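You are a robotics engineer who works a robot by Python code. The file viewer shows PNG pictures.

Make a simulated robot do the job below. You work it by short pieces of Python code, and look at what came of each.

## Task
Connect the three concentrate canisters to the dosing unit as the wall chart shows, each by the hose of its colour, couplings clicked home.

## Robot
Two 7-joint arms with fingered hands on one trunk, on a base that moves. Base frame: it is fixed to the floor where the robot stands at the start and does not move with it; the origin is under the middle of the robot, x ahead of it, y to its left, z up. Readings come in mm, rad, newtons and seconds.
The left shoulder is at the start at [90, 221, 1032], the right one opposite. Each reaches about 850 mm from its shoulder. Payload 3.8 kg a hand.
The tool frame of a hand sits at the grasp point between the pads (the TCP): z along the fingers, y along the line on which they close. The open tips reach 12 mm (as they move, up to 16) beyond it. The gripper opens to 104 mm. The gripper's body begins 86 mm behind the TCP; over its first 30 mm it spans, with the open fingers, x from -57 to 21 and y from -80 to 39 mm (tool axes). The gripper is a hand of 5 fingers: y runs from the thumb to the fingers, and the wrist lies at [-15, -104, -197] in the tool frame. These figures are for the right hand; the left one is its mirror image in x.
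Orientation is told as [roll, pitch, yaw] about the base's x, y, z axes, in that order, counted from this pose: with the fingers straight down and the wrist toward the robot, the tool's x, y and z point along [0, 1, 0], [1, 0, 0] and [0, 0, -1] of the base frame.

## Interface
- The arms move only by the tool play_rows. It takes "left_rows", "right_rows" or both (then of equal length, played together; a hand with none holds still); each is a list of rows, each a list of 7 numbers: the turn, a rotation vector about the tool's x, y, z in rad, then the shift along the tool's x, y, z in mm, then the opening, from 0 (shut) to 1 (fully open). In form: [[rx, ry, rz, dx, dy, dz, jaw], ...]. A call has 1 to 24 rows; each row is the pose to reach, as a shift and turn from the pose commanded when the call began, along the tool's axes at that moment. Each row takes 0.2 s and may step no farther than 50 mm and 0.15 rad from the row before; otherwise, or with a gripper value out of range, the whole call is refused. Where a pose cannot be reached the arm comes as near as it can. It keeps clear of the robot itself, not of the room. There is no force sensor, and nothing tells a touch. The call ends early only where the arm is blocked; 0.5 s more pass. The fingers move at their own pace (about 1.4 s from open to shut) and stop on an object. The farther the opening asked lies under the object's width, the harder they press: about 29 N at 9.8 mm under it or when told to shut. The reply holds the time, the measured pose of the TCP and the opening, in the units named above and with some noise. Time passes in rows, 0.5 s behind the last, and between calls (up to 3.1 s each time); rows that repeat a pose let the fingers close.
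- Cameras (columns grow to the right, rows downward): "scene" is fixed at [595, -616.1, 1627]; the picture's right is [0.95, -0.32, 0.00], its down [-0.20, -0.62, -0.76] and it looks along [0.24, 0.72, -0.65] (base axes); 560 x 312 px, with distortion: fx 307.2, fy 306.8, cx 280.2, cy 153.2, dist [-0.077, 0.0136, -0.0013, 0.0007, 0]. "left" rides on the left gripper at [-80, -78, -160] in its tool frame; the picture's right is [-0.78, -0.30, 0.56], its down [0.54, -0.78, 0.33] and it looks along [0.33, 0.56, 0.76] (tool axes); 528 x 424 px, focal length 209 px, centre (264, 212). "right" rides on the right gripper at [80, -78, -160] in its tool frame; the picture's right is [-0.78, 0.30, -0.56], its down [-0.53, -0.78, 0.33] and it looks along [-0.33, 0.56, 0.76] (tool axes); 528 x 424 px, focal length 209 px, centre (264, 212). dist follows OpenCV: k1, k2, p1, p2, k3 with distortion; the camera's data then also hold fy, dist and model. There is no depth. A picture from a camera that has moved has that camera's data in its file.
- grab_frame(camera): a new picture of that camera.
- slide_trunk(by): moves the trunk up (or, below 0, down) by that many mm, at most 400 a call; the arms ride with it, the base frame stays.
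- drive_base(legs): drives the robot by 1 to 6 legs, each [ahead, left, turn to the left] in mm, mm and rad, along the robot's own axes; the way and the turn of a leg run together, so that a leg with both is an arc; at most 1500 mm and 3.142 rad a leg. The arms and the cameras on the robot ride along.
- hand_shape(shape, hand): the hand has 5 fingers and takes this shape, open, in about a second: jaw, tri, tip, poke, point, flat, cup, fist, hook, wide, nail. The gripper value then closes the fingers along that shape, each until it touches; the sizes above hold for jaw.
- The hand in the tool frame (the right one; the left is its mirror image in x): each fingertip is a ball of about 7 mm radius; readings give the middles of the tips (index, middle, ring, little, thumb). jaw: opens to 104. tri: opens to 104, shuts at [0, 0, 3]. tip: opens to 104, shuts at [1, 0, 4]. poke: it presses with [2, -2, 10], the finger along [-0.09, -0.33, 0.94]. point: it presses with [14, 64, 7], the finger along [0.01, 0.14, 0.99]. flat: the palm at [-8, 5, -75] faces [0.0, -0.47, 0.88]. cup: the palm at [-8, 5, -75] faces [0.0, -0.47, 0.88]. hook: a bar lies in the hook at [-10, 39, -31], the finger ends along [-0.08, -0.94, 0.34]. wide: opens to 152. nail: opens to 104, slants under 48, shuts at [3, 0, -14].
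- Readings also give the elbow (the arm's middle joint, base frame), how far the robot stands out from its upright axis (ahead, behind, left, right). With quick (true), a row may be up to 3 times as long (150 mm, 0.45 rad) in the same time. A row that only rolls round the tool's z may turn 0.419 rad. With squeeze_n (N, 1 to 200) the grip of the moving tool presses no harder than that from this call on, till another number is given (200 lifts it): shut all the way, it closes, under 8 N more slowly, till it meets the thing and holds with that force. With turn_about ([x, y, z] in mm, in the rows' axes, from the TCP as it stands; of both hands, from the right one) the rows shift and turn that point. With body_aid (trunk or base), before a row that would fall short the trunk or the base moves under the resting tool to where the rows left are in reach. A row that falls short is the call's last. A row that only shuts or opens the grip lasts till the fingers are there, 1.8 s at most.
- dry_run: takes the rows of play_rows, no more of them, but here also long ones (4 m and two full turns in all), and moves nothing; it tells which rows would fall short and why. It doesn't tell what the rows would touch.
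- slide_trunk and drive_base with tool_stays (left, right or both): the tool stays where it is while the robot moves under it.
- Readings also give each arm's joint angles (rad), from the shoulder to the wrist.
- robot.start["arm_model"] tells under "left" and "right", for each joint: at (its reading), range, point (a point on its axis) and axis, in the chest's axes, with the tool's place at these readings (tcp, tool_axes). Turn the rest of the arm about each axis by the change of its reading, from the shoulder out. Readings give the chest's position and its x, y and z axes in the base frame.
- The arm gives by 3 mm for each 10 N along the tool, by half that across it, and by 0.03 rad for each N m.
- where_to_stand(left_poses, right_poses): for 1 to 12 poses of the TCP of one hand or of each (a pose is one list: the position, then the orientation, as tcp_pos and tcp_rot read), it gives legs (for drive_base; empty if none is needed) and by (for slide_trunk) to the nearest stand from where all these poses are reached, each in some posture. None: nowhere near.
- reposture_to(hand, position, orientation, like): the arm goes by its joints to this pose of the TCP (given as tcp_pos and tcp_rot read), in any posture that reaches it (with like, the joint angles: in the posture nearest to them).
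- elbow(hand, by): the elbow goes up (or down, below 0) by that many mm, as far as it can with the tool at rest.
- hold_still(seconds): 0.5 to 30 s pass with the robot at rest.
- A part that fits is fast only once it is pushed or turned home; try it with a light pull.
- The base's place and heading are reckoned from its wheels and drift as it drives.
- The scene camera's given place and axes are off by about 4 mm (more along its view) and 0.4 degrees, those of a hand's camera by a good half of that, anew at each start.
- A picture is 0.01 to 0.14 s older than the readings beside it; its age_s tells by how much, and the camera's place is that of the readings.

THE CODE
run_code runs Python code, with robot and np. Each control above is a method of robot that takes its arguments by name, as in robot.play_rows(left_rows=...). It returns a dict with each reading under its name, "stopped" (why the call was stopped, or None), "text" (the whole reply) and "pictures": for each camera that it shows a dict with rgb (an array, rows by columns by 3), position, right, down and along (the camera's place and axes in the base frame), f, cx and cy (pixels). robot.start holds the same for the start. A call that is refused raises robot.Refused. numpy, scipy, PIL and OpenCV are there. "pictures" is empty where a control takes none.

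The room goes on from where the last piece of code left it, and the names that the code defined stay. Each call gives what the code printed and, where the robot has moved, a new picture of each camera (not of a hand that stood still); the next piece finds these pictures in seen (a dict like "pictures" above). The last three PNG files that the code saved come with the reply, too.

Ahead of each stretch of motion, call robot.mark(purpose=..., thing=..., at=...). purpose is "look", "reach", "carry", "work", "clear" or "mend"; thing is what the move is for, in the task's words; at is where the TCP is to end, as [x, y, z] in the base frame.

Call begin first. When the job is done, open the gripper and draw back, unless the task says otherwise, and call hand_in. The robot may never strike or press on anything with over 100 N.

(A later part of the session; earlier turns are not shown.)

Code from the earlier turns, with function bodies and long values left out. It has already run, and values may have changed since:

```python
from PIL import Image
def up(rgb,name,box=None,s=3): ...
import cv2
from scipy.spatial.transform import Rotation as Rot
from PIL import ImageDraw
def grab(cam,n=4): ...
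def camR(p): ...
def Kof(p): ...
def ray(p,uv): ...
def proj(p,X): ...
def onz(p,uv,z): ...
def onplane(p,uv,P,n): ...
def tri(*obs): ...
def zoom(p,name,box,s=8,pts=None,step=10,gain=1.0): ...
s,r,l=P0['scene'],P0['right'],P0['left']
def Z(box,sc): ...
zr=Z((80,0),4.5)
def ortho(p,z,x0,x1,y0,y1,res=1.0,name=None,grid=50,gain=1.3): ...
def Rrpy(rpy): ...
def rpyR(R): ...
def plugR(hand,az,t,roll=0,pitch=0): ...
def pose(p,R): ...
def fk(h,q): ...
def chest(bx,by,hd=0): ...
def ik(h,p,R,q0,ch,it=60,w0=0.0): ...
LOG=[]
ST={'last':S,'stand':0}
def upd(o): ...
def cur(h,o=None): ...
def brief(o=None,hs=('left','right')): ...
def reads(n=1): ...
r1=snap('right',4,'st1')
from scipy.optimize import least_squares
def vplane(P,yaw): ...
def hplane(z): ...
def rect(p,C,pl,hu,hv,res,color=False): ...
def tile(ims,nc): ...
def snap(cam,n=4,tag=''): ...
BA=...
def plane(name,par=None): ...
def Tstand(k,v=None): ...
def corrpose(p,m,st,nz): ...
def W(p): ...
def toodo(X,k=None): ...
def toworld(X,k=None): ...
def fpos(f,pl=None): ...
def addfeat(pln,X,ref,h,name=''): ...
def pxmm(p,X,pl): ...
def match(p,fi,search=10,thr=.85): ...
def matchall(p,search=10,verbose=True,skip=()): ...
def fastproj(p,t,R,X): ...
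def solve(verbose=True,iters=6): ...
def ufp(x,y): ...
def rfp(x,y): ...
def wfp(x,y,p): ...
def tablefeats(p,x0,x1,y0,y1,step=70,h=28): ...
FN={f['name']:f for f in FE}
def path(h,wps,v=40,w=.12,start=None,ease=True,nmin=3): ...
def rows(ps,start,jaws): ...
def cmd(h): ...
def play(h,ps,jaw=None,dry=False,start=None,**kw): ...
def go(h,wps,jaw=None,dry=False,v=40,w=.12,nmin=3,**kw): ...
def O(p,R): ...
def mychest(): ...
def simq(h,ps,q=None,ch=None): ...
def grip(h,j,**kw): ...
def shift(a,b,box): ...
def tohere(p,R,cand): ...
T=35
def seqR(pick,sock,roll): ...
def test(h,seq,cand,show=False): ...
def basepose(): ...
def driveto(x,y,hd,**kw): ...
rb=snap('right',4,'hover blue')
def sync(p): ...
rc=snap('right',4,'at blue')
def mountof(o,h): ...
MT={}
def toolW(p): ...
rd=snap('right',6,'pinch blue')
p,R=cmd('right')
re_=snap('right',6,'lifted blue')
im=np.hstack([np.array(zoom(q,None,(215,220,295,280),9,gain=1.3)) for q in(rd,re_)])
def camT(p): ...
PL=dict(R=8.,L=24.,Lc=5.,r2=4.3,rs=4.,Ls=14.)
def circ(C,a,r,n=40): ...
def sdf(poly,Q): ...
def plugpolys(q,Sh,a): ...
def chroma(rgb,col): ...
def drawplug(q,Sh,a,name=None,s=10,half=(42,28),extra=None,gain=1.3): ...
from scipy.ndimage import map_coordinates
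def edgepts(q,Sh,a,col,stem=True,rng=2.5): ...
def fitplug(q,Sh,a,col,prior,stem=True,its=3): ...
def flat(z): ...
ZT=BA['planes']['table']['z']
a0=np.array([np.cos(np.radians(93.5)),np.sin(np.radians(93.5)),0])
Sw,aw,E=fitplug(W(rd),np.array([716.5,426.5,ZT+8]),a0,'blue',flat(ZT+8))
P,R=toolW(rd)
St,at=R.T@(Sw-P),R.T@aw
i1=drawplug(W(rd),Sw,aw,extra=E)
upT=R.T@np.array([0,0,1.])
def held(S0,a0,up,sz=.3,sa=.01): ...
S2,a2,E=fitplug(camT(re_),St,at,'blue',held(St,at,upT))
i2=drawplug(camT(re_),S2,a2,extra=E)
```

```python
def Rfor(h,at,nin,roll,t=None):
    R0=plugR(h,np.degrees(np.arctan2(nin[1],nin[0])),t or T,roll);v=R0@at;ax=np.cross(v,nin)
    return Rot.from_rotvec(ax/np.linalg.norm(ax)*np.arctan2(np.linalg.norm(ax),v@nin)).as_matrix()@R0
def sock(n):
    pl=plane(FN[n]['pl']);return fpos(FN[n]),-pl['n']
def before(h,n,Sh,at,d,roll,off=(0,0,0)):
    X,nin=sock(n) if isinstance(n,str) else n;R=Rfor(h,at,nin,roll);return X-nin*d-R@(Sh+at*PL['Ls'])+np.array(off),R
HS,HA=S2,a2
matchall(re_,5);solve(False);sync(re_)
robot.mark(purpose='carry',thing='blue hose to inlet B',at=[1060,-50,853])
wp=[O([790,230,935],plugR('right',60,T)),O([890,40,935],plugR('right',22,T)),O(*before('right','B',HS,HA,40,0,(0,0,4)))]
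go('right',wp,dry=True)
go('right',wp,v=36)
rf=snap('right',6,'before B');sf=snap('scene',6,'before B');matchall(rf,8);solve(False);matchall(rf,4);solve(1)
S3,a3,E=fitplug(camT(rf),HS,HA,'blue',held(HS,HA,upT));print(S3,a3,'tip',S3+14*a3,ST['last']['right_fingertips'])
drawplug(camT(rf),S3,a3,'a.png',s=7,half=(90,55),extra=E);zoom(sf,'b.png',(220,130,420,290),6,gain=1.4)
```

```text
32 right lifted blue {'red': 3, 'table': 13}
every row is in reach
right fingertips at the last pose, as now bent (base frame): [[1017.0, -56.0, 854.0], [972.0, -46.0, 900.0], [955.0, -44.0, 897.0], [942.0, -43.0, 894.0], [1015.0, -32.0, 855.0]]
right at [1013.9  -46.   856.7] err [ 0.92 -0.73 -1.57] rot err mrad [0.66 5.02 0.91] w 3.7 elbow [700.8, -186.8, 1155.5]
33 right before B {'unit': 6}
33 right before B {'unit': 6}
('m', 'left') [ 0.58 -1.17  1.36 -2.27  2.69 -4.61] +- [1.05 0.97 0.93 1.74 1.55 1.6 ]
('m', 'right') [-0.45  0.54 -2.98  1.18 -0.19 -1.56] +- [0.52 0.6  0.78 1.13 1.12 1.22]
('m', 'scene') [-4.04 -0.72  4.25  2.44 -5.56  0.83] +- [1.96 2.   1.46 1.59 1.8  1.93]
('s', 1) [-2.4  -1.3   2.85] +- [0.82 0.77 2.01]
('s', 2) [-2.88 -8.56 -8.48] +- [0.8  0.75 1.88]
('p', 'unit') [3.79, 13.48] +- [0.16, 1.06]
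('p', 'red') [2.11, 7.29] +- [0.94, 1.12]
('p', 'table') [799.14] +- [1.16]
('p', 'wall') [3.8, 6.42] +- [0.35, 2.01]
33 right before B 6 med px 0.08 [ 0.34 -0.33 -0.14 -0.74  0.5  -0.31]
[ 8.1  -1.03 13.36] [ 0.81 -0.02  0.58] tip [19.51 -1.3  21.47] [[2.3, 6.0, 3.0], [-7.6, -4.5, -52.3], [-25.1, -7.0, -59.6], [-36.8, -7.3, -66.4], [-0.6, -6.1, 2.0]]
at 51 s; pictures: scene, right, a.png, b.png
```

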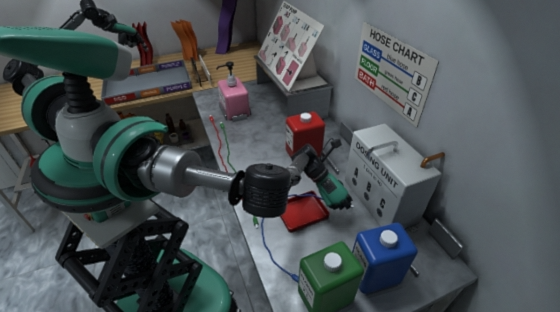

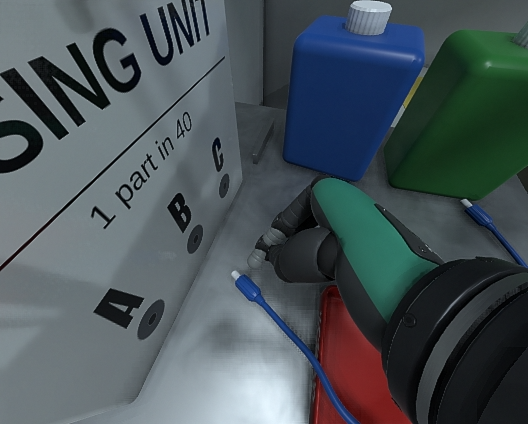

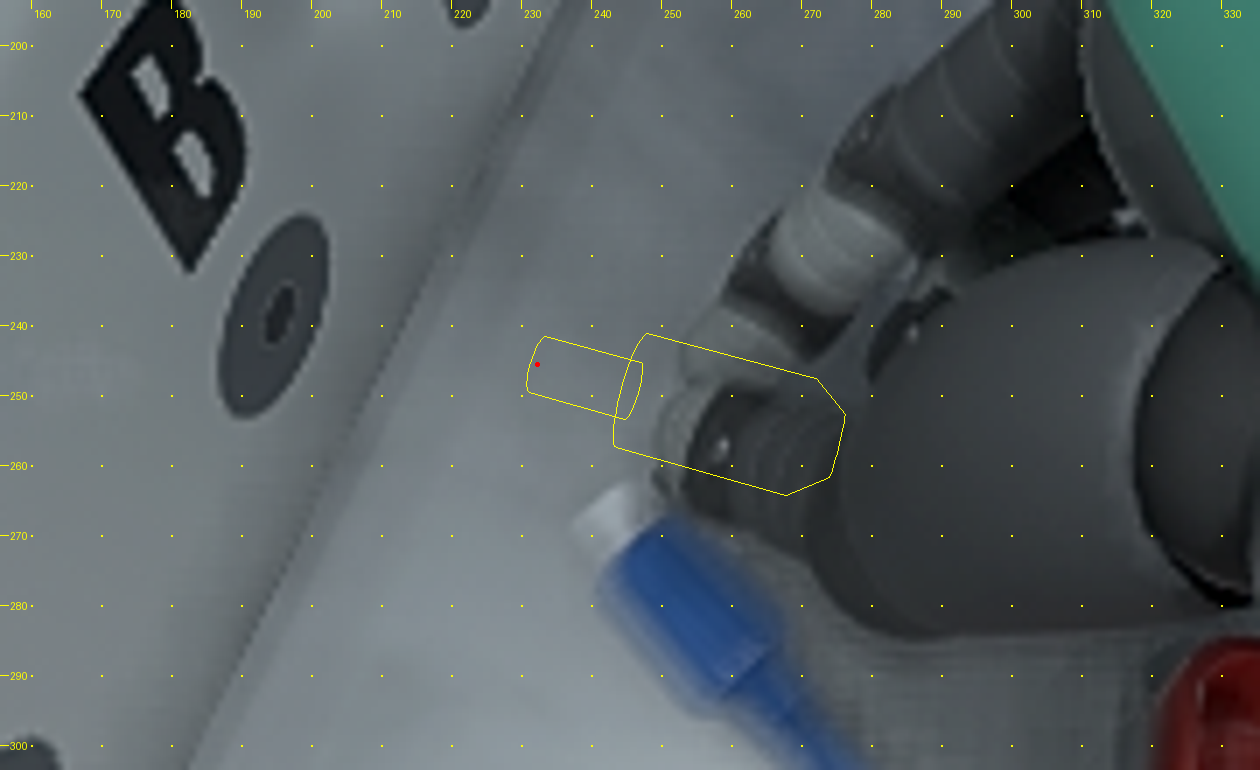

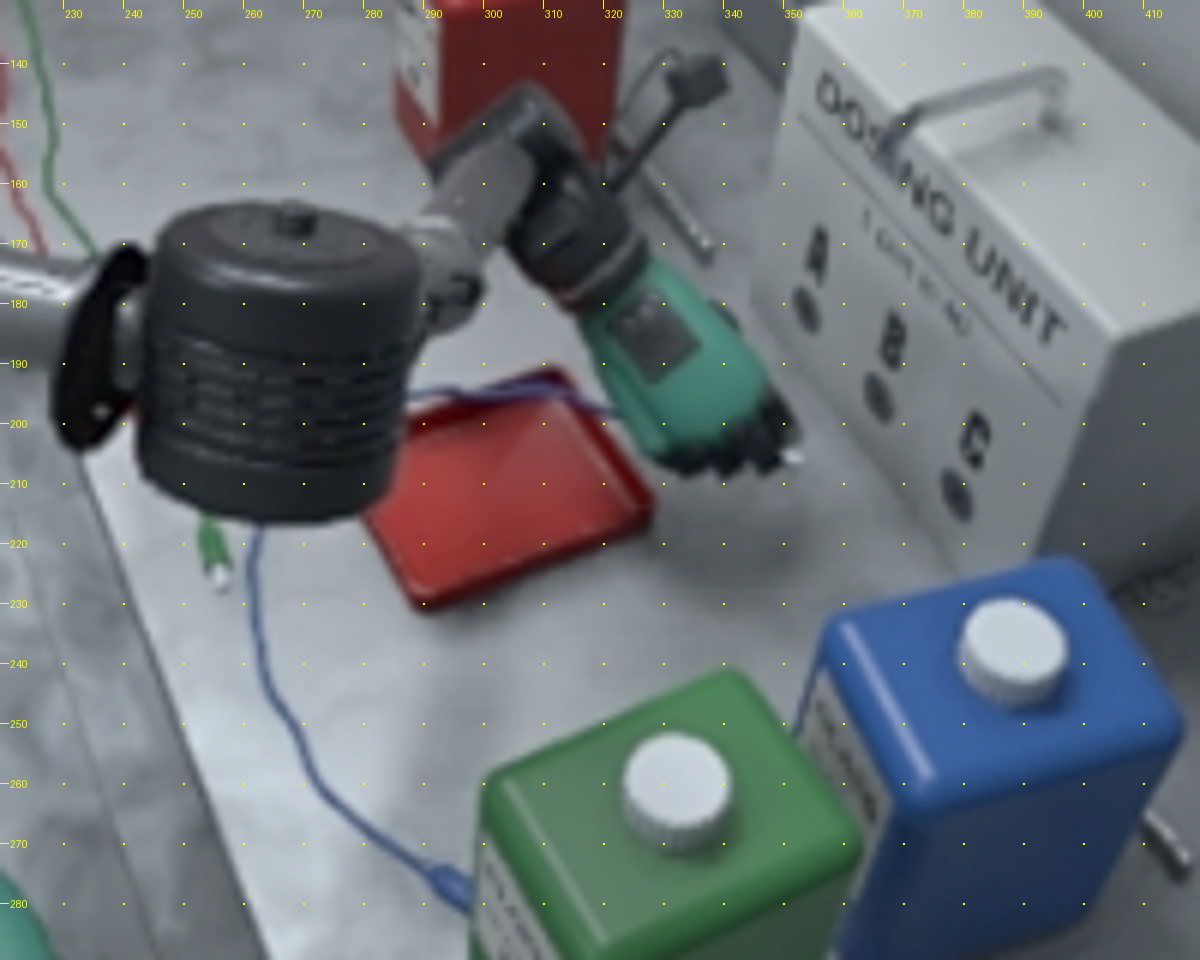

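```python
rg_=snap('right',6,'after drop');sg_=snap('scene',6,'after drop');lg_=snap('left',4,'after drop')
matchall(rg_,5);solve(False);ZT=BA['planes']['table']['z']
zoom(rg_,'a.png',(0,0,528,424),2.5,gain=1.4,step=20)
ortho(W(sg_),ZT+5,600,1120,-400,720,.8,'b.png')
ortho(W(rg_),ZT+8,700,1100,-300,150,.4,'c.png',grid=20)
```

```text
35 right after drop {'unit': 6}
at 51 s; pictures: a.png, b.png, c.png
```

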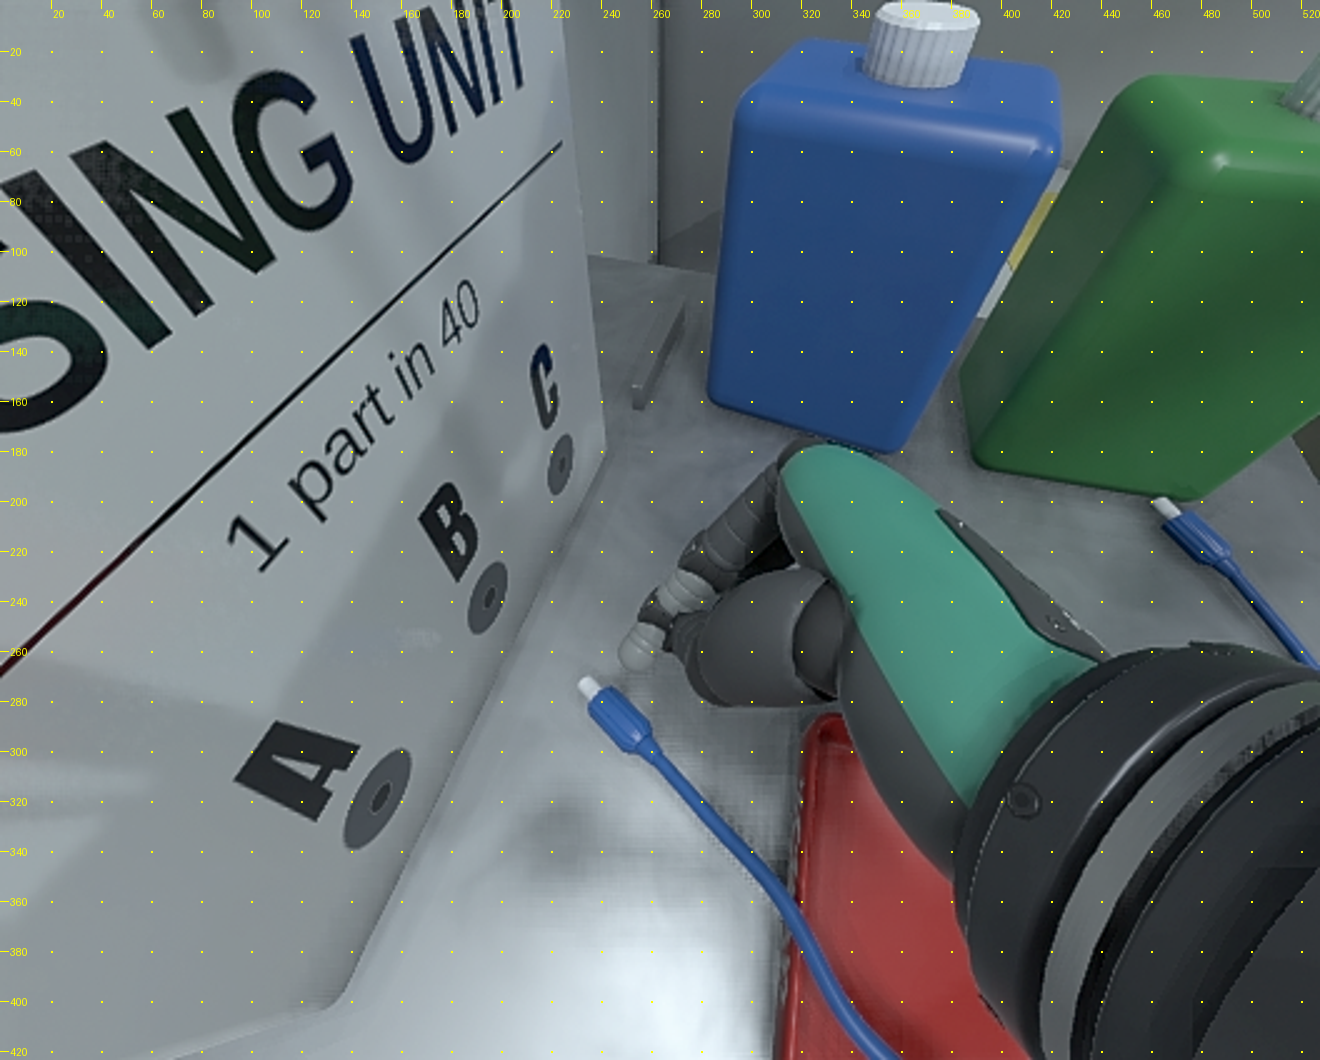

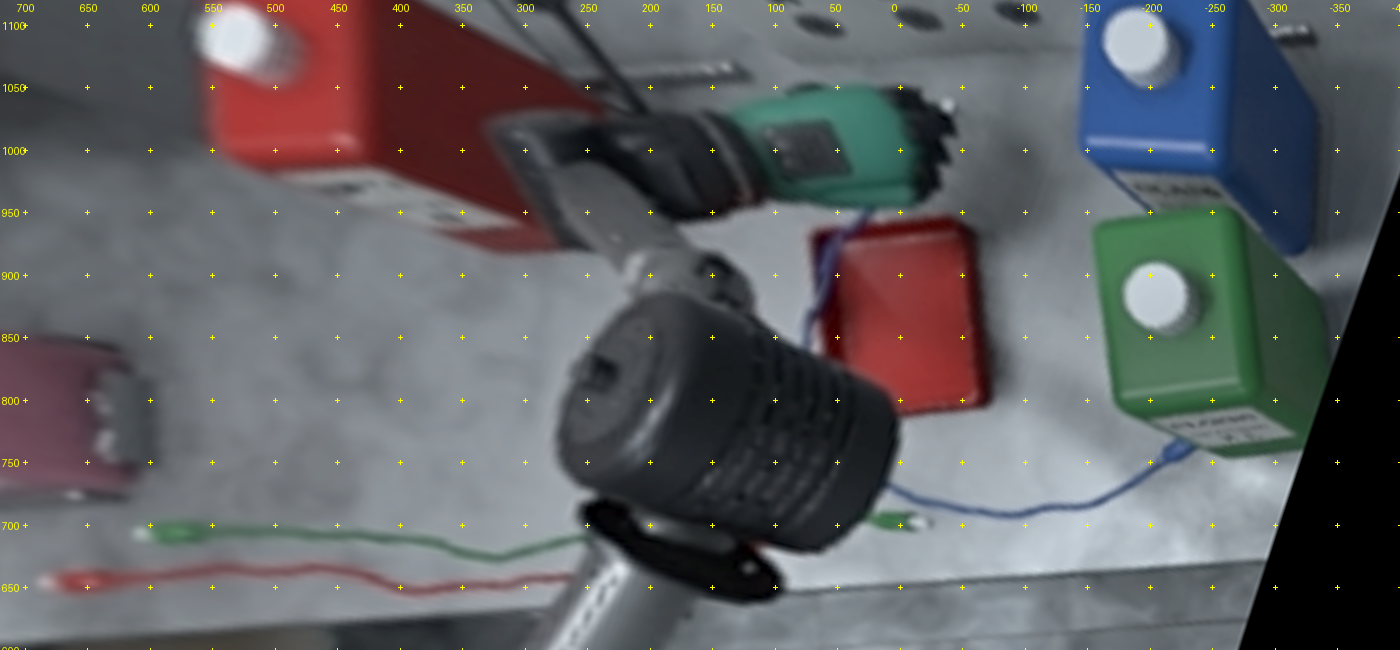

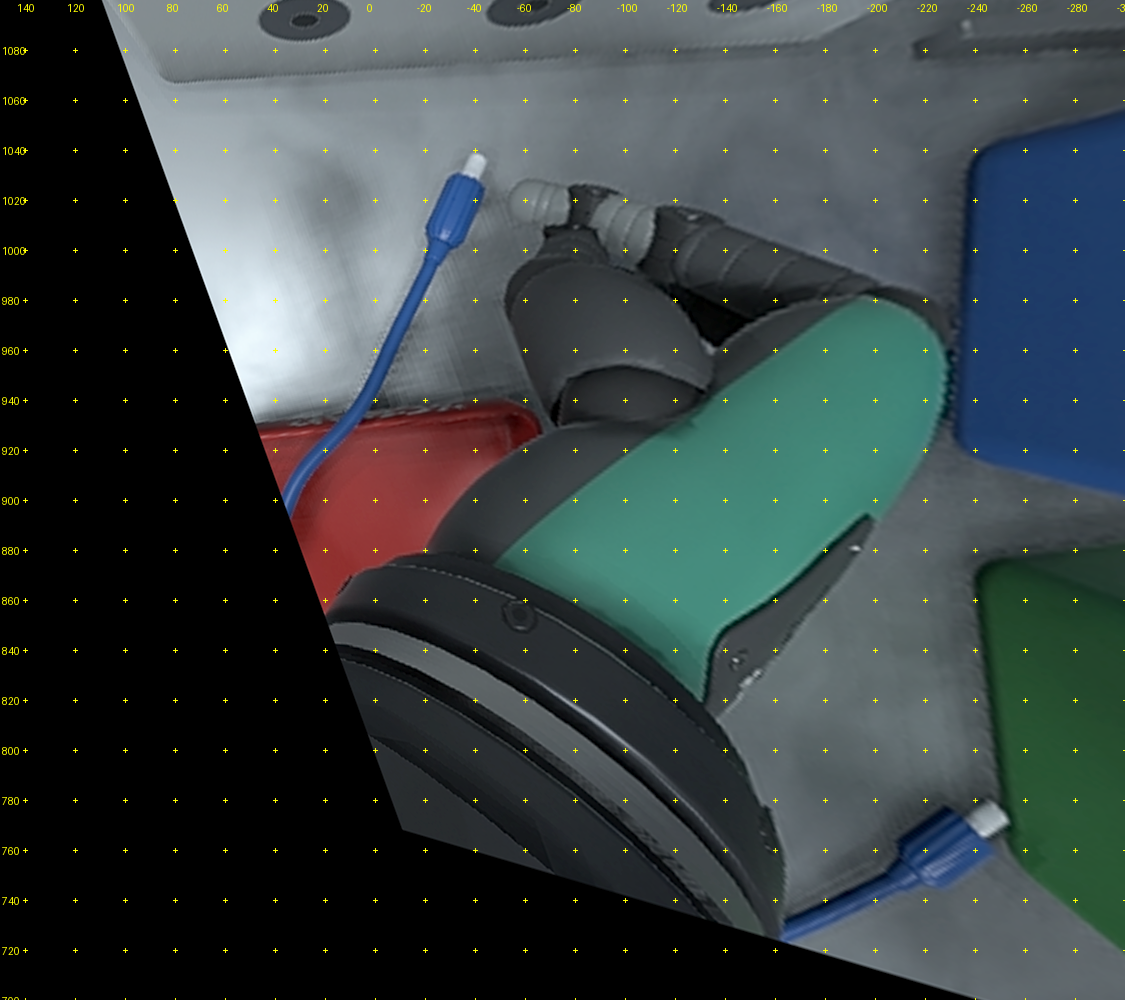

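```python
for p in (rb,rc,rd,re_): print(p['tag'],p['read']['right_fingertips'])
q=camT(rb)
for xx in(-9,-12):
    print('middle joint',onplane(q,(283,243),[xx,0,0],[1,0,0]),'mid phalanx',onplane(q,(296,228),[xx,0,0],[1,0,0]))
print('index tip',onplane(q,(265,230.5),[0.4,0,0],[1,0,0]),'dip',onplane(q,(272,221),[2,0,0],[1,0,0]),'pip',onplane(q,(287,204),[4,0,0],[1,0,0]),'mcp',onplane(q,(318,185),[7,0,0],[1,0,0]))
# the left hand (same shape) seen by the scene camera, laid into its own y-z plane
def handview(p,h,read,xx,name=None):
    P,R=cur(h,read);P=toworld(P,p['stand']);R=Tstand(p['stand'])[0]@R
    pl=dict(u=R[:,1],v=R[:,2]);A,_=rect(W(p),P+R@np.array([xx,0,-40.]),pl,90,70,.25,True)
    im=Image.fromarray((255*(A/255.)**.55).astype(np.uint8));d=ImageDraw.Draw(im)
    for y in range(-80,90,20):
        for z in range(-100,30,20): u,v=(y+90)*4,(z+110)*4;d.line([u-3,v,u+3,v],fill=(255,255,0));d.line([u,v-3,u,v+3],fill=(255,255,0))
    for z in range(-100,30,20): d.text((2,(z+110)*4),str(z),fill=(255,255,0))
    for y in range(-80,90,20): d.text(((y+90)*4,2),str(y),fill=(255,255,0))
    for t in read[h+'_fingertips']:
        X=P+R@np.array(t);w=onplane(W(p),proj(W(p),X),P+R[:,0]*xx,R[:,0]);w=R.T@(w-P);u,v=(w[1]+90)*4,(w[2]+110)*4;d.ellipse([u-3,v-3,u+3,v+3],fill=(255,0,255))
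    return np.array(im)
Image.fromarray(tile([handview(LOG[3],'left',LOG[3].get('read') or dict(left_tcp_pos=[425.1,374.5,1156.1],left_tcp_rot=[-.004,-.003,-.003],left_fingertips=[[-1.4,58.6,2.9],[9.1,-4.1,-45.2],[24.7,-7.1,-53.4],[36.4,-9.1,-56.3],[0.2,-58.5,1.7]]),10)],1)).save('a.png')
Image.fromarray(tile([np.array(zoom(p,None,(235,170,335,300),5,gain=1.8)) for p in(rb,rc,rd,re_,rf,rg_)],3)).save('b.png')
```

```text
hover blue [[0.4, 23.9, 4.4], [-8.9, -4.4, -46.6], [-24.8, -6.8, -56.3], [-36.6, -8.2, -62.3], [0.0, -23.3, 2.7]]
at blue [[0.0, 15.9, 3.8], [-8.9, -4.4, -46.6], [-25.2, -6.9, -55.5], [-36.6, -8.2, -62.3], [0.7, -16.8, 3.3]]
pinch blue [[1.1, 12.5, 4.9], [-9.7, -4.3, -48.2], [-25.2, -6.9, -55.5], [-36.6, -8.2, -62.3], [1.2, -13.9, 3.0]]
lifted blue [[1.7, 10.6, 3.9], [-8.3, -1.7, -59.3], [-24.7, -3.7, -65.4], [-36.7, -5.7, -71.1], [0.4, -13.2, 2.9]]
middle joint [ -9.     7.18 -20.05] mid phalanx [ -9.    19.   -33.54]
middle joint [-12.    10.09 -15.33] mid phalanx [-12.    22.31 -29.27]
index tip [ 0.4  22.56  3.69] dip [ 2.   29.36 -7.18] pip [  4.    39.71 -28.62] mcp [  7.    36.87 -70.07]
at 51 s; pictures: a.png, b.png
```

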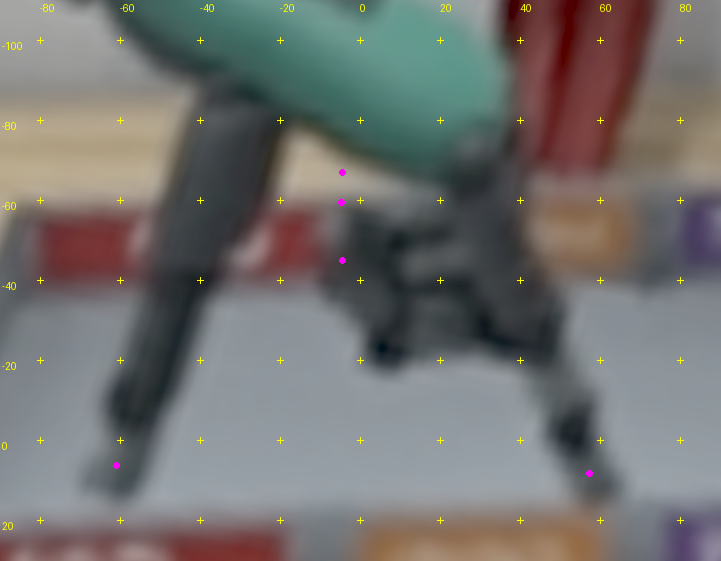

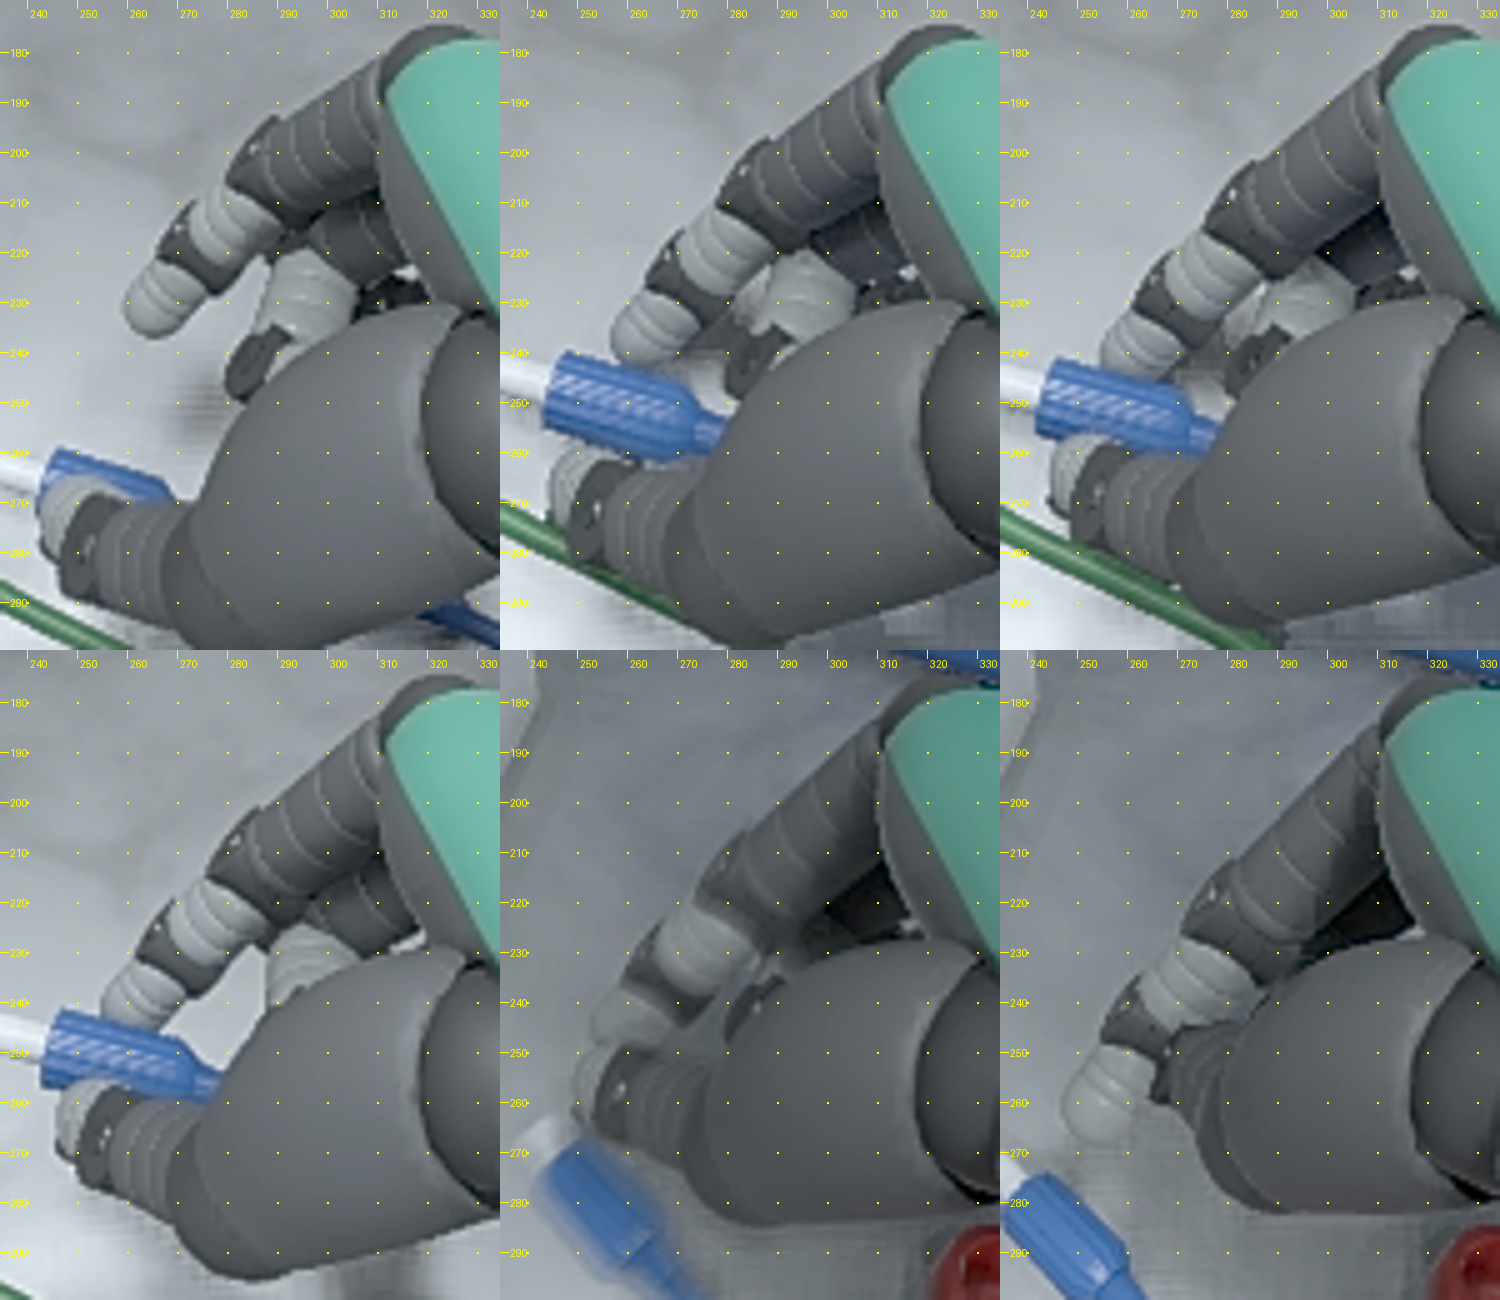

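```python
def dirv(az,el=0): az,el=np.radians([az,el]);return np.array([np.cos(az)*np.cos(el),np.sin(az)*np.cos(el),np.sin(el)])
def azel(a): return np.degrees([np.arctan2(a[1],a[0]),np.arcsin(a[2])])
ims=[]
for el in(-5,-15,-25):
    Sw,aw,E=fitplug(W(rg_),np.array([1027.,-37,ZT+8]),dirv(-27,el),'blue',lambda S_,a_:[(S_[2]-ZT-7.8)/.05,(a_[2]-np.sin(np.radians(el)))/.15],its=4)
    print(Sw,azel(aw),'tip',Sw+14*aw);ims.append(drawplug(W(rg_),Sw,aw,s=12,half=(25,30),extra=E,gain=1.5))
Image.fromarray(tile(ims,3)).save('a.png')
zoom(sg_,'b.png',(320,185,370,225),16,pts=proj(W(sg_),[Sw+14*aw,Sw]),gain=1.3)
print('tray rim',tri((W(r1),(408/2.5-.5,692/2.5-.5)),(W(r),zr(803,683))),tri((W(r1),(252/2.5-.5,633/2.5-.5)),(W(r),zr(615,543))))
```

```text
[1024.2   -35.83  807.03] [-25.34  -3.52] tip [1036.83  -41.81  806.18]
[1024.98  -35.86  807.04] [-26.47 -16.38] tip [1037.    -41.85  803.09]
[1025.11  -35.85  807.04] [-27.01 -18.11] tip [1036.97  -41.9   802.68]
tray rim (array([928.17, -49.07, 819.94]), [[0.6, 0.3], [-0.4, -0.3]]) (array([920.38,  63.86, 820.74]), [[-0.8, -0.4], [0.5, 0.5]])
at 51 s; pictures: a.png, b.png
```

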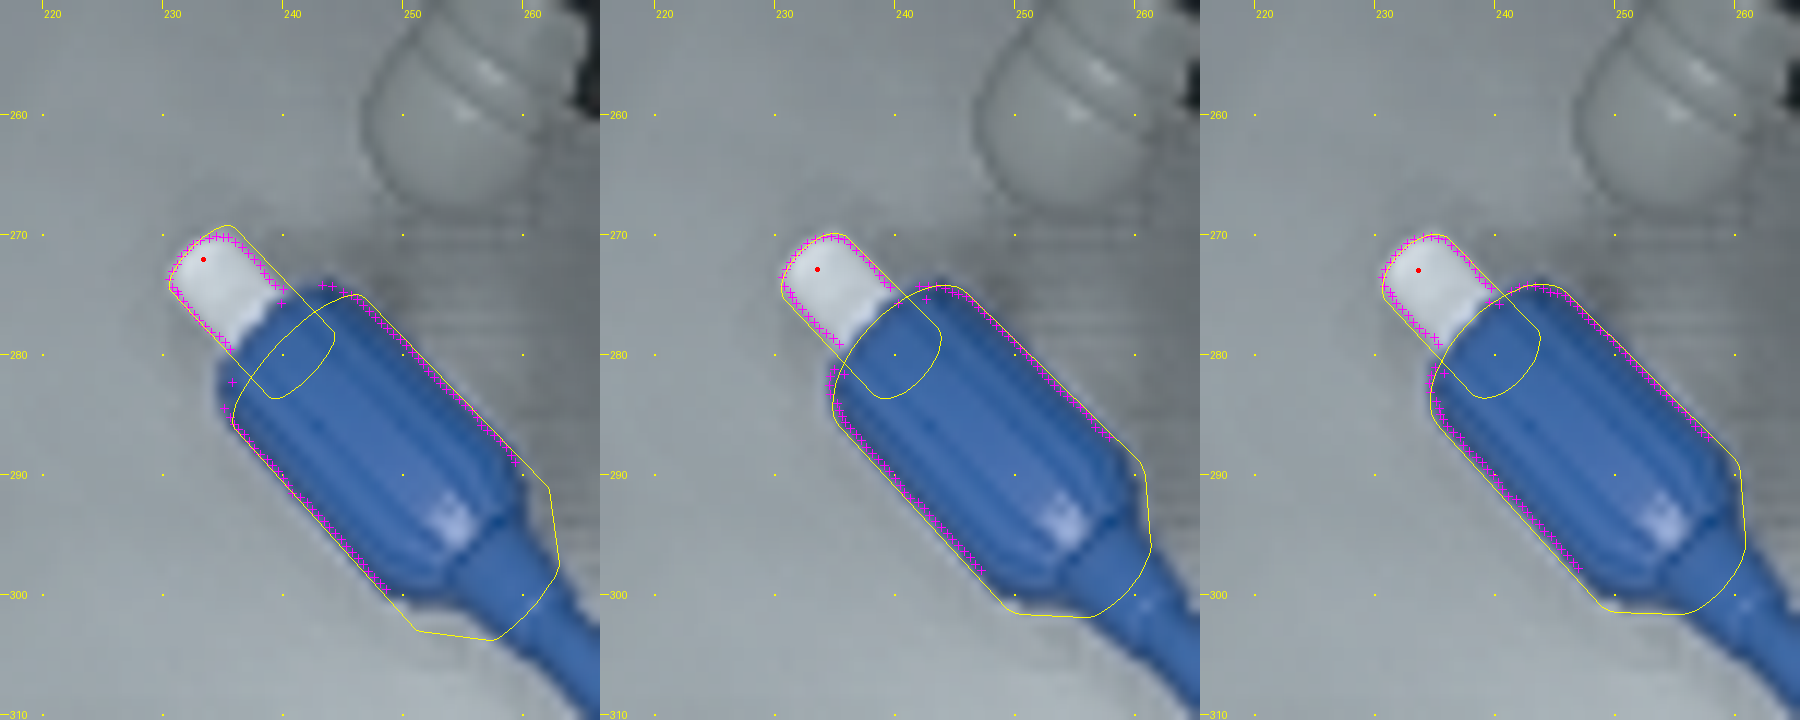

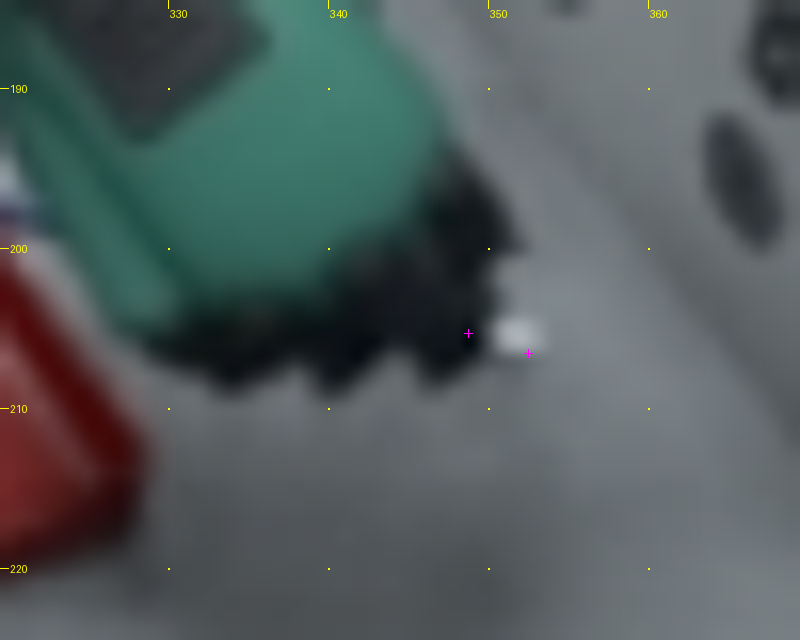

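```python
def camclear(h,P,R,pln='unit'):
    c=P+R@np.array([84 if h=='right' else -84,-84,-169.]);pl=plane(pln);return c,(c-pl['P'])@pl['n']-20
Sw=np.array([1025.,-35.9,807]);aw=dirv(-26.7,-17)
Rp=plugR('right',-22,24,5);ball=np.array([.6,-.4,3.6]);tgt=Sw-15*aw-Rp@ball+[0,0,-.3]
print(tgt,camclear('right',tgt,Rp))
robot.mark(purpose='mend',thing='blue hose, fallen coupling',at=[float(v) for v in tgt])
sync(rg_)
ps=path('right',[O(tgt+[-3,-3,30],plugR('right',-18,26,4)),O(tgt+[0,0,14],Rp),O(tgt,Rp)],v=10,w=.07,start=cmd('right'))
print(len(ps))
play('right',ps,jaw=[.25]*len(ps))
rh=snap('right',6,'regrip blue');matchall(rh,5);solve(False);print(ST['last']['right_fingertips'],toolW(rh)[0]-tgt)
S_,a_,E=fitplug(W(rh),Sw,aw,'blue',lambda S_,a_:[(S_[2]-ZT-7.8)/.05,(a_[2]-np.sin(np.radians(-17)))/.1],its=4);print(S_,azel(a_))
P,R=toolW(rh);print('in tool',R.T@(S_-P),R.T@a_,'pinch pt',R.T@(S_-15*a_-P))
drawplug(W(rh),S_,a_,'a.png',s=10,half=(50,40),extra=E,gain=1.6);0
```

```text
[1010.07  -29.32  814.08] (array([1042.68,   30.04, 1009.24]), np.float64(8.547320552288912))
11
right at [1013.7  -19.1  815.2] err [0.54 0.62 1.12] rot err mrad [ 0.07  0.91 -3.54] w 24.8 elbow [740.6, -100.2, 1144.0]
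38 right regrip blue {'unit': 5}
[[0.3, 20.5, 4.2], [-9.3, -4.3, -46.5], [-24.9, -7.0, -55.9], [-36.3, -8.4, -61.4], [-0.2, -21.4, 2.9]] [0.39 0.62 0.44]
[1025.03  -35.28  807.03] [-26.79 -20.21]
in tool [11.61  1.27 13.23] [0.72 0.11 0.69] pinch pt [ 0.83 -0.32  2.93]
at 54 s; pictures: scene, right, a.png
```

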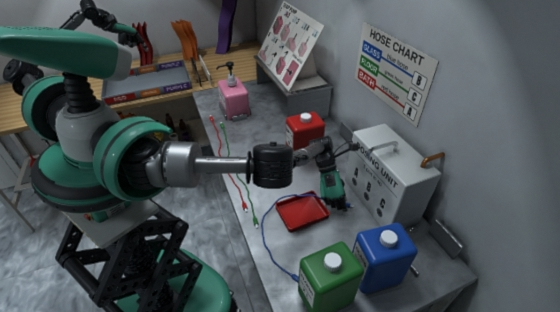

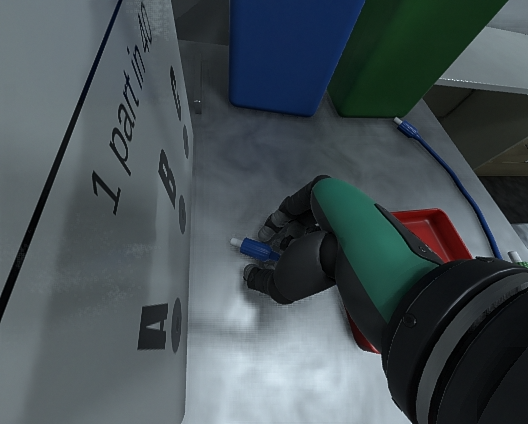

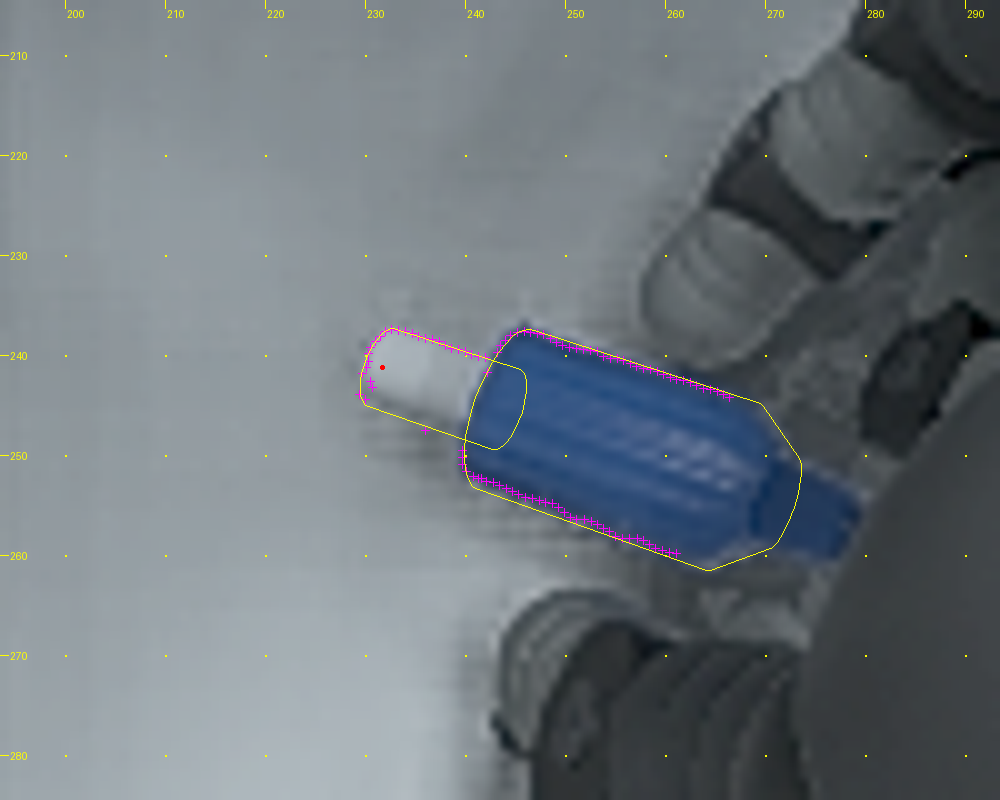

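```python
sync(rh)
grip('right',0,squeeze_n=14)
ri_=snap('right',6,'pinch blue2');matchall(ri_,5);solve(False);ZT=BA['planes']['table']['z']
for R_,rs_,Ls_ in[(8,4,14),(7.5,4,14),(7.5,3.75,14),(7.5,3.75,13),(7.25,3.5,13),(7.5,3.75,12)]:
    PL.update(R=R_,rs=rs_,Ls=Ls_);out=[]
    for q,S0,a0_,pr in[(W(rc),np.array([715.5,424.5,ZT+R_]),a0,flat(ZT+R_)),(W(rg_),Sw,aw,lambda S_,a_:[(S_[2]-ZT-R_)/.05]),(W(rh),Sw,aw,lambda S_,a_:[(S_[2]-ZT-R_)/.05])]:
        S_,a_,E=fitplug(q,S0,a0_,'blue',pr,its=3);Ee=edgepts(q,S_,a_,'blue',True,1.5);b,s_=plugpolys(q,S_,a_)
        db=sdf(b,np.array([e[1] for e in Ee if e[0]=='b']));ds=sdf(s_,np.array([e[1] for e in Ee if e[0]=='s']))
        out.append((np.round([db.mean(),db.std(),ds.mean(),ds.std()],2).tolist(),np.round(azel(a_),1).tolist()))
    print(R_,rs_,Ls_,out)
zoom(ri_,'a.png',(200,205,300,285),10,gain=1.6);0
```

```text
right w 12.0 tips [[1.9, 11.3, 4.6], [-7.8, -4.0, -52.2], [-25.4, -6.1, -59.8], [-36.3, -8.0, -66.1], [0.1, -15.2, 2.1]] err [-0.05 -0.32  0.38] t 55.0
39 right pinch blue2 {'unit': 5}
8 4 14 [([-0.37, 0.48, -0.17, 0.42], [91.5, -0.0]), ([-0.37, 0.3, -0.24, 0.4], [-27.0, -17.5]), ([-0.39, 0.41, -0.14, 0.34], [-30.6, -19.8])]
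7.5 4 14 [([0.05, 0.35, -0.46, 0.43], [91.5, -0.0]), ([0.01, 0.16, -0.31, 0.31], [-27.1, -21.2]), ([-0.01, 0.2, -0.31, 0.46], [-29.0, -25.2])]
7.5 3.75 14 [([0.04, 0.3, -0.39, 0.31], [93.4, -0.0]), ([0.03, 0.15, -0.14, 0.23], [-27.1, -19.9]), ([-0.02, 0.18, -0.43, 0.42], [-29.5, -24.5])]
7.5 3.75 13 [([-0.04, 0.21, -0.32, 0.35], [93.4, -0.0]), ([0.03, 0.18, -0.17, 0.24], [-26.4, -15.7]), ([0.01, 0.2, -0.43, 0.48], [-27.3, -19.2])]
7.25 3.5 13 [([0.19, 0.23, -0.13, 0.23], [93.0, -0.0]), ([0.23, 0.24, -0.09, 0.34], [-26.5, -16.5]), ([0.23, 0.26, -0.21, 0.27], [-28.6, -19.6])]
7.5 3.75 12 [([-0.06, 0.22, -0.1, 0.69], [93.6, 0.0]), ([0.03, 0.22, -0.18, 0.26], [-25.6, -10.9]), ([0.03, 0.25, -0.38, 0.56], [-24.6, -12.8])]
at 55 s; pictures: scene, right, a.png
```

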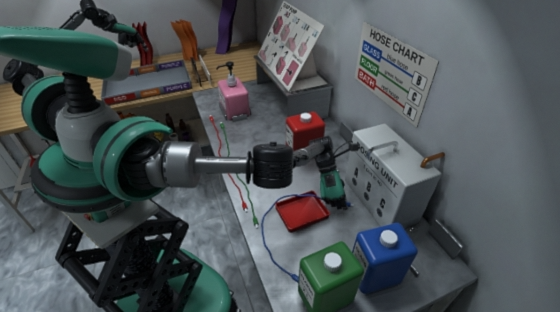

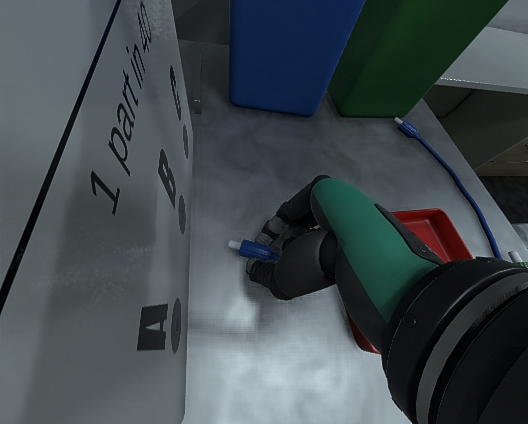

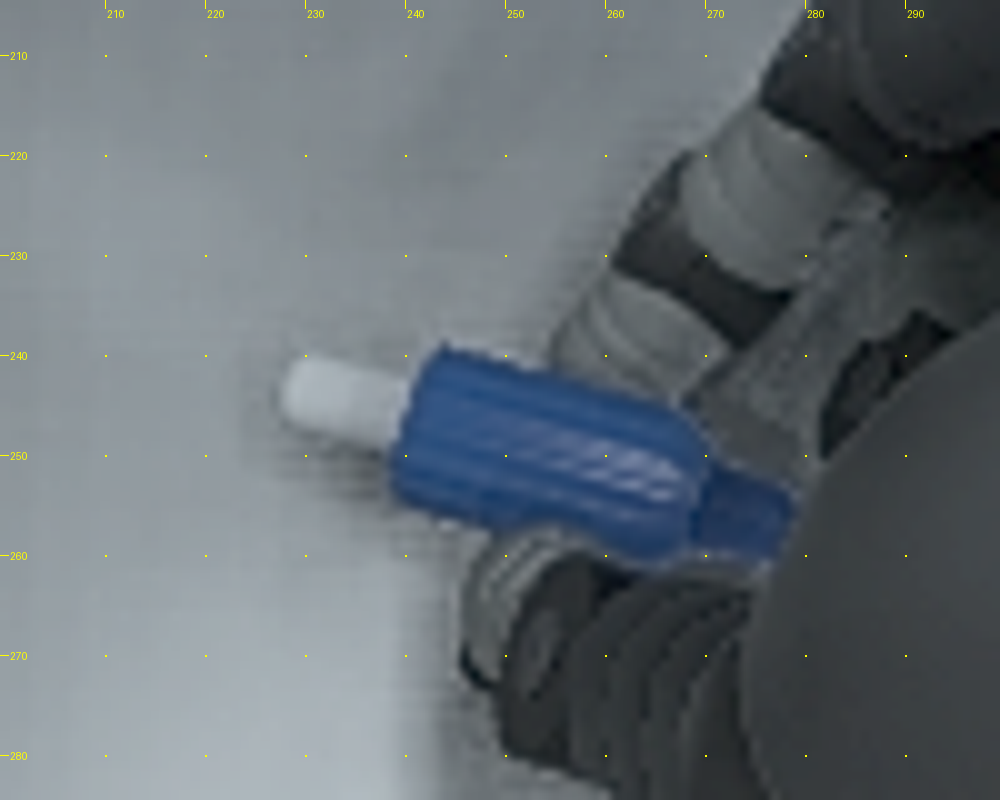

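```python
PL.update(R=7.5,rs=3.5,Ls=13.,L=23.,Lc=4.5)
def Rfor(h,at,nin,roll,t=None):
    y=np.array([0,1.,0]);y=y-at*(y@at);y/=np.linalg.norm(y);A=np.array([at,y,np.cross(at,y)]).T
    yw=np.cross(nin,[0,0,1.]);yw/=np.linalg.norm(yw);sg=1 if h=='right' else -1;yw=yw*sg
    B=np.array([nin,yw,np.cross(nin,yw)]).T
    return Rot.from_rotvec(nin*np.radians(roll)*sg).as_matrix()@B@A.T
print(np.abs(Rfor('right',np.array([np.cos(np.radians(35)),0,np.sin(np.radians(35))]),dirv(4),20)-plugR('right',4,35,20)).max(),
      np.abs(Rfor('left',np.array([-np.cos(np.radians(35)),0,np.sin(np.radians(35))]),dirv(4),20)-plugR('left',4,35,20)).max())
S_,a_,E=fitplug(W(ri_),Sw+[2,3,0],dirv(-22,-17),'blue',lambda S_,a_:[((S_+13*a_)[2]-ZT-3.7)/.05,(a_[2]-np.sin(np.radians(-17)))/.03],its=4);print(S_,azel(a_))
P,R=toolW(ri_);HS,HA=R.T@(S_-P),R.T@a_;print('in tool',HS,HA,'pinch pt',HS-15*HA,'tip',HS+13*HA)
i1=drawplug(W(ri_),S_,a_,None,s=10,extra=E,gain=1.6)
sync(ri_)
robot.mark(purpose='carry',thing='blue hose to inlet B',at=[1060,-50,851])
tg=before('right','B',HS,HA,12,0);print(tg[0],camclear('right',*tg))
go('right',[O(P+[2,0,14],R),O(*before('right','B',HS,HA,28,0,(0,6,-4))),O(*tg)],v=14,w=.09)
rj=snap('right',6,'before B');sj=snap('scene',8,'before B');matchall(rj,6);solve(False);matchall(rj,4);solve(1)
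upT=np.cross(HA,[0,1,0.]);upT/=np.linalg.norm(upT)
S3,a3,E=fitplug(camT(rj),HS,HA,'blue',held(HS,HA,upT));print(S3,a3,'tip',S3+13*a3,ST['last']['right_fingertips'])
def report(p,n,Sh,at):
    P,R=toolW(p);X,nin=sock(n) if isinstance(n,str) else n;tip=P+R@(Sh+PL['Ls']*at);d=tip-X;l_=np.cross([0,0,1.],nin)
    print('tip: ahead %.2f left %.2f up %.2f'%(d@nin,d@l_,d[2]),'axis az,el off',azel(R@at)-azel(nin));return d
report(rj,'B',S3,a3)
i2=drawplug(camT(rj),S3,a3,None,s=10,extra=np.vstack([E,proj(W(rj),sock('B')[0])]),gain=1.6)
Image.fromarray(np.vstack([i1,i2])).save('a.png')
P,R=toolW(rj);zoom(sj,'b.png',(340,175,390,215),18,pts=proj(W(sj),[P+R@(S3+13*a3),P+R@S3,sock('B')[0]]),gain=1.3);0
```

```text
1.1102230246251565e-16 1.1102230246251565e-16
[1027.09  -33.97  806.8 ] [-22.27 -16.4 ]
in tool [13.06 -0.86 13.86] [0.76 0.03 0.64] pinch pt [ 1.6  -1.27  4.19] tip [22.99 -0.51 22.25]
[1032.48  -51.32  850.86] (array([ 980.03,   28.14, 1034.18]), np.float64(70.9826714156811))
right at [1037.6  -40.9  851.6] err [1.55 0.46 0.74] rot err mrad [-1.5  -5.07 -1.77] w 11.0 elbow [703.4, -176.5, 1151.1]
40 right before B {'unit': 7}
40 right before B {'unit': 7}
('m', 'left') [ 0.49 -1.17  0.98 -2.72  2.44 -5.3 ] +- [1.02 0.96 0.88 1.69 1.52 1.52]
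('m', 'right') [-0.68  0.32 -3.56  1.14 -0.29 -2.27] +- [0.45 0.57 0.68 1.04 1.02 1.08]
('m', 'scene') [-4.03 -1.15  4.38  2.57 -6.06  0.32] +- [1.93 1.97 1.34 1.58 1.77 1.87]
('s', 1) [-2.89 -0.92  2.23] +- [0.71 0.72 1.94]
('s', 2) [-3.22 -8.51 -8.37] +- [0.73 0.69 1.79]
('p', 'unit') [3.77, 13.72] +- [0.14, 0.88]
('p', 'red') [2.15, 7.83] +- [0.94, 0.98]
('p', 'table') [799.77] +- [0.99]
('p', 'wall') [3.81, 6.82] +- [0.35, 1.85]
40 right before B 7 med px 0.06 [-0.71  1.04 -0.18  0.41  0.78  0.51]
[13.16  1.41 13.87] [0.76 0.14 0.64] tip [23.01  3.17 22.18] [[0.6, 10.8, 4.5], [-7.3, -1.3, -58.6], [-24.7, -4.1, -65.6], [-36.6, -6.2, -71.2], [0.8, -15.1, 3.1]]
tip: ahead -11.98 left -3.16 up -0.44 axis az,el off [-6.29  0.38]
at 59 s; pictures: scene, right, a.png, b.png
```

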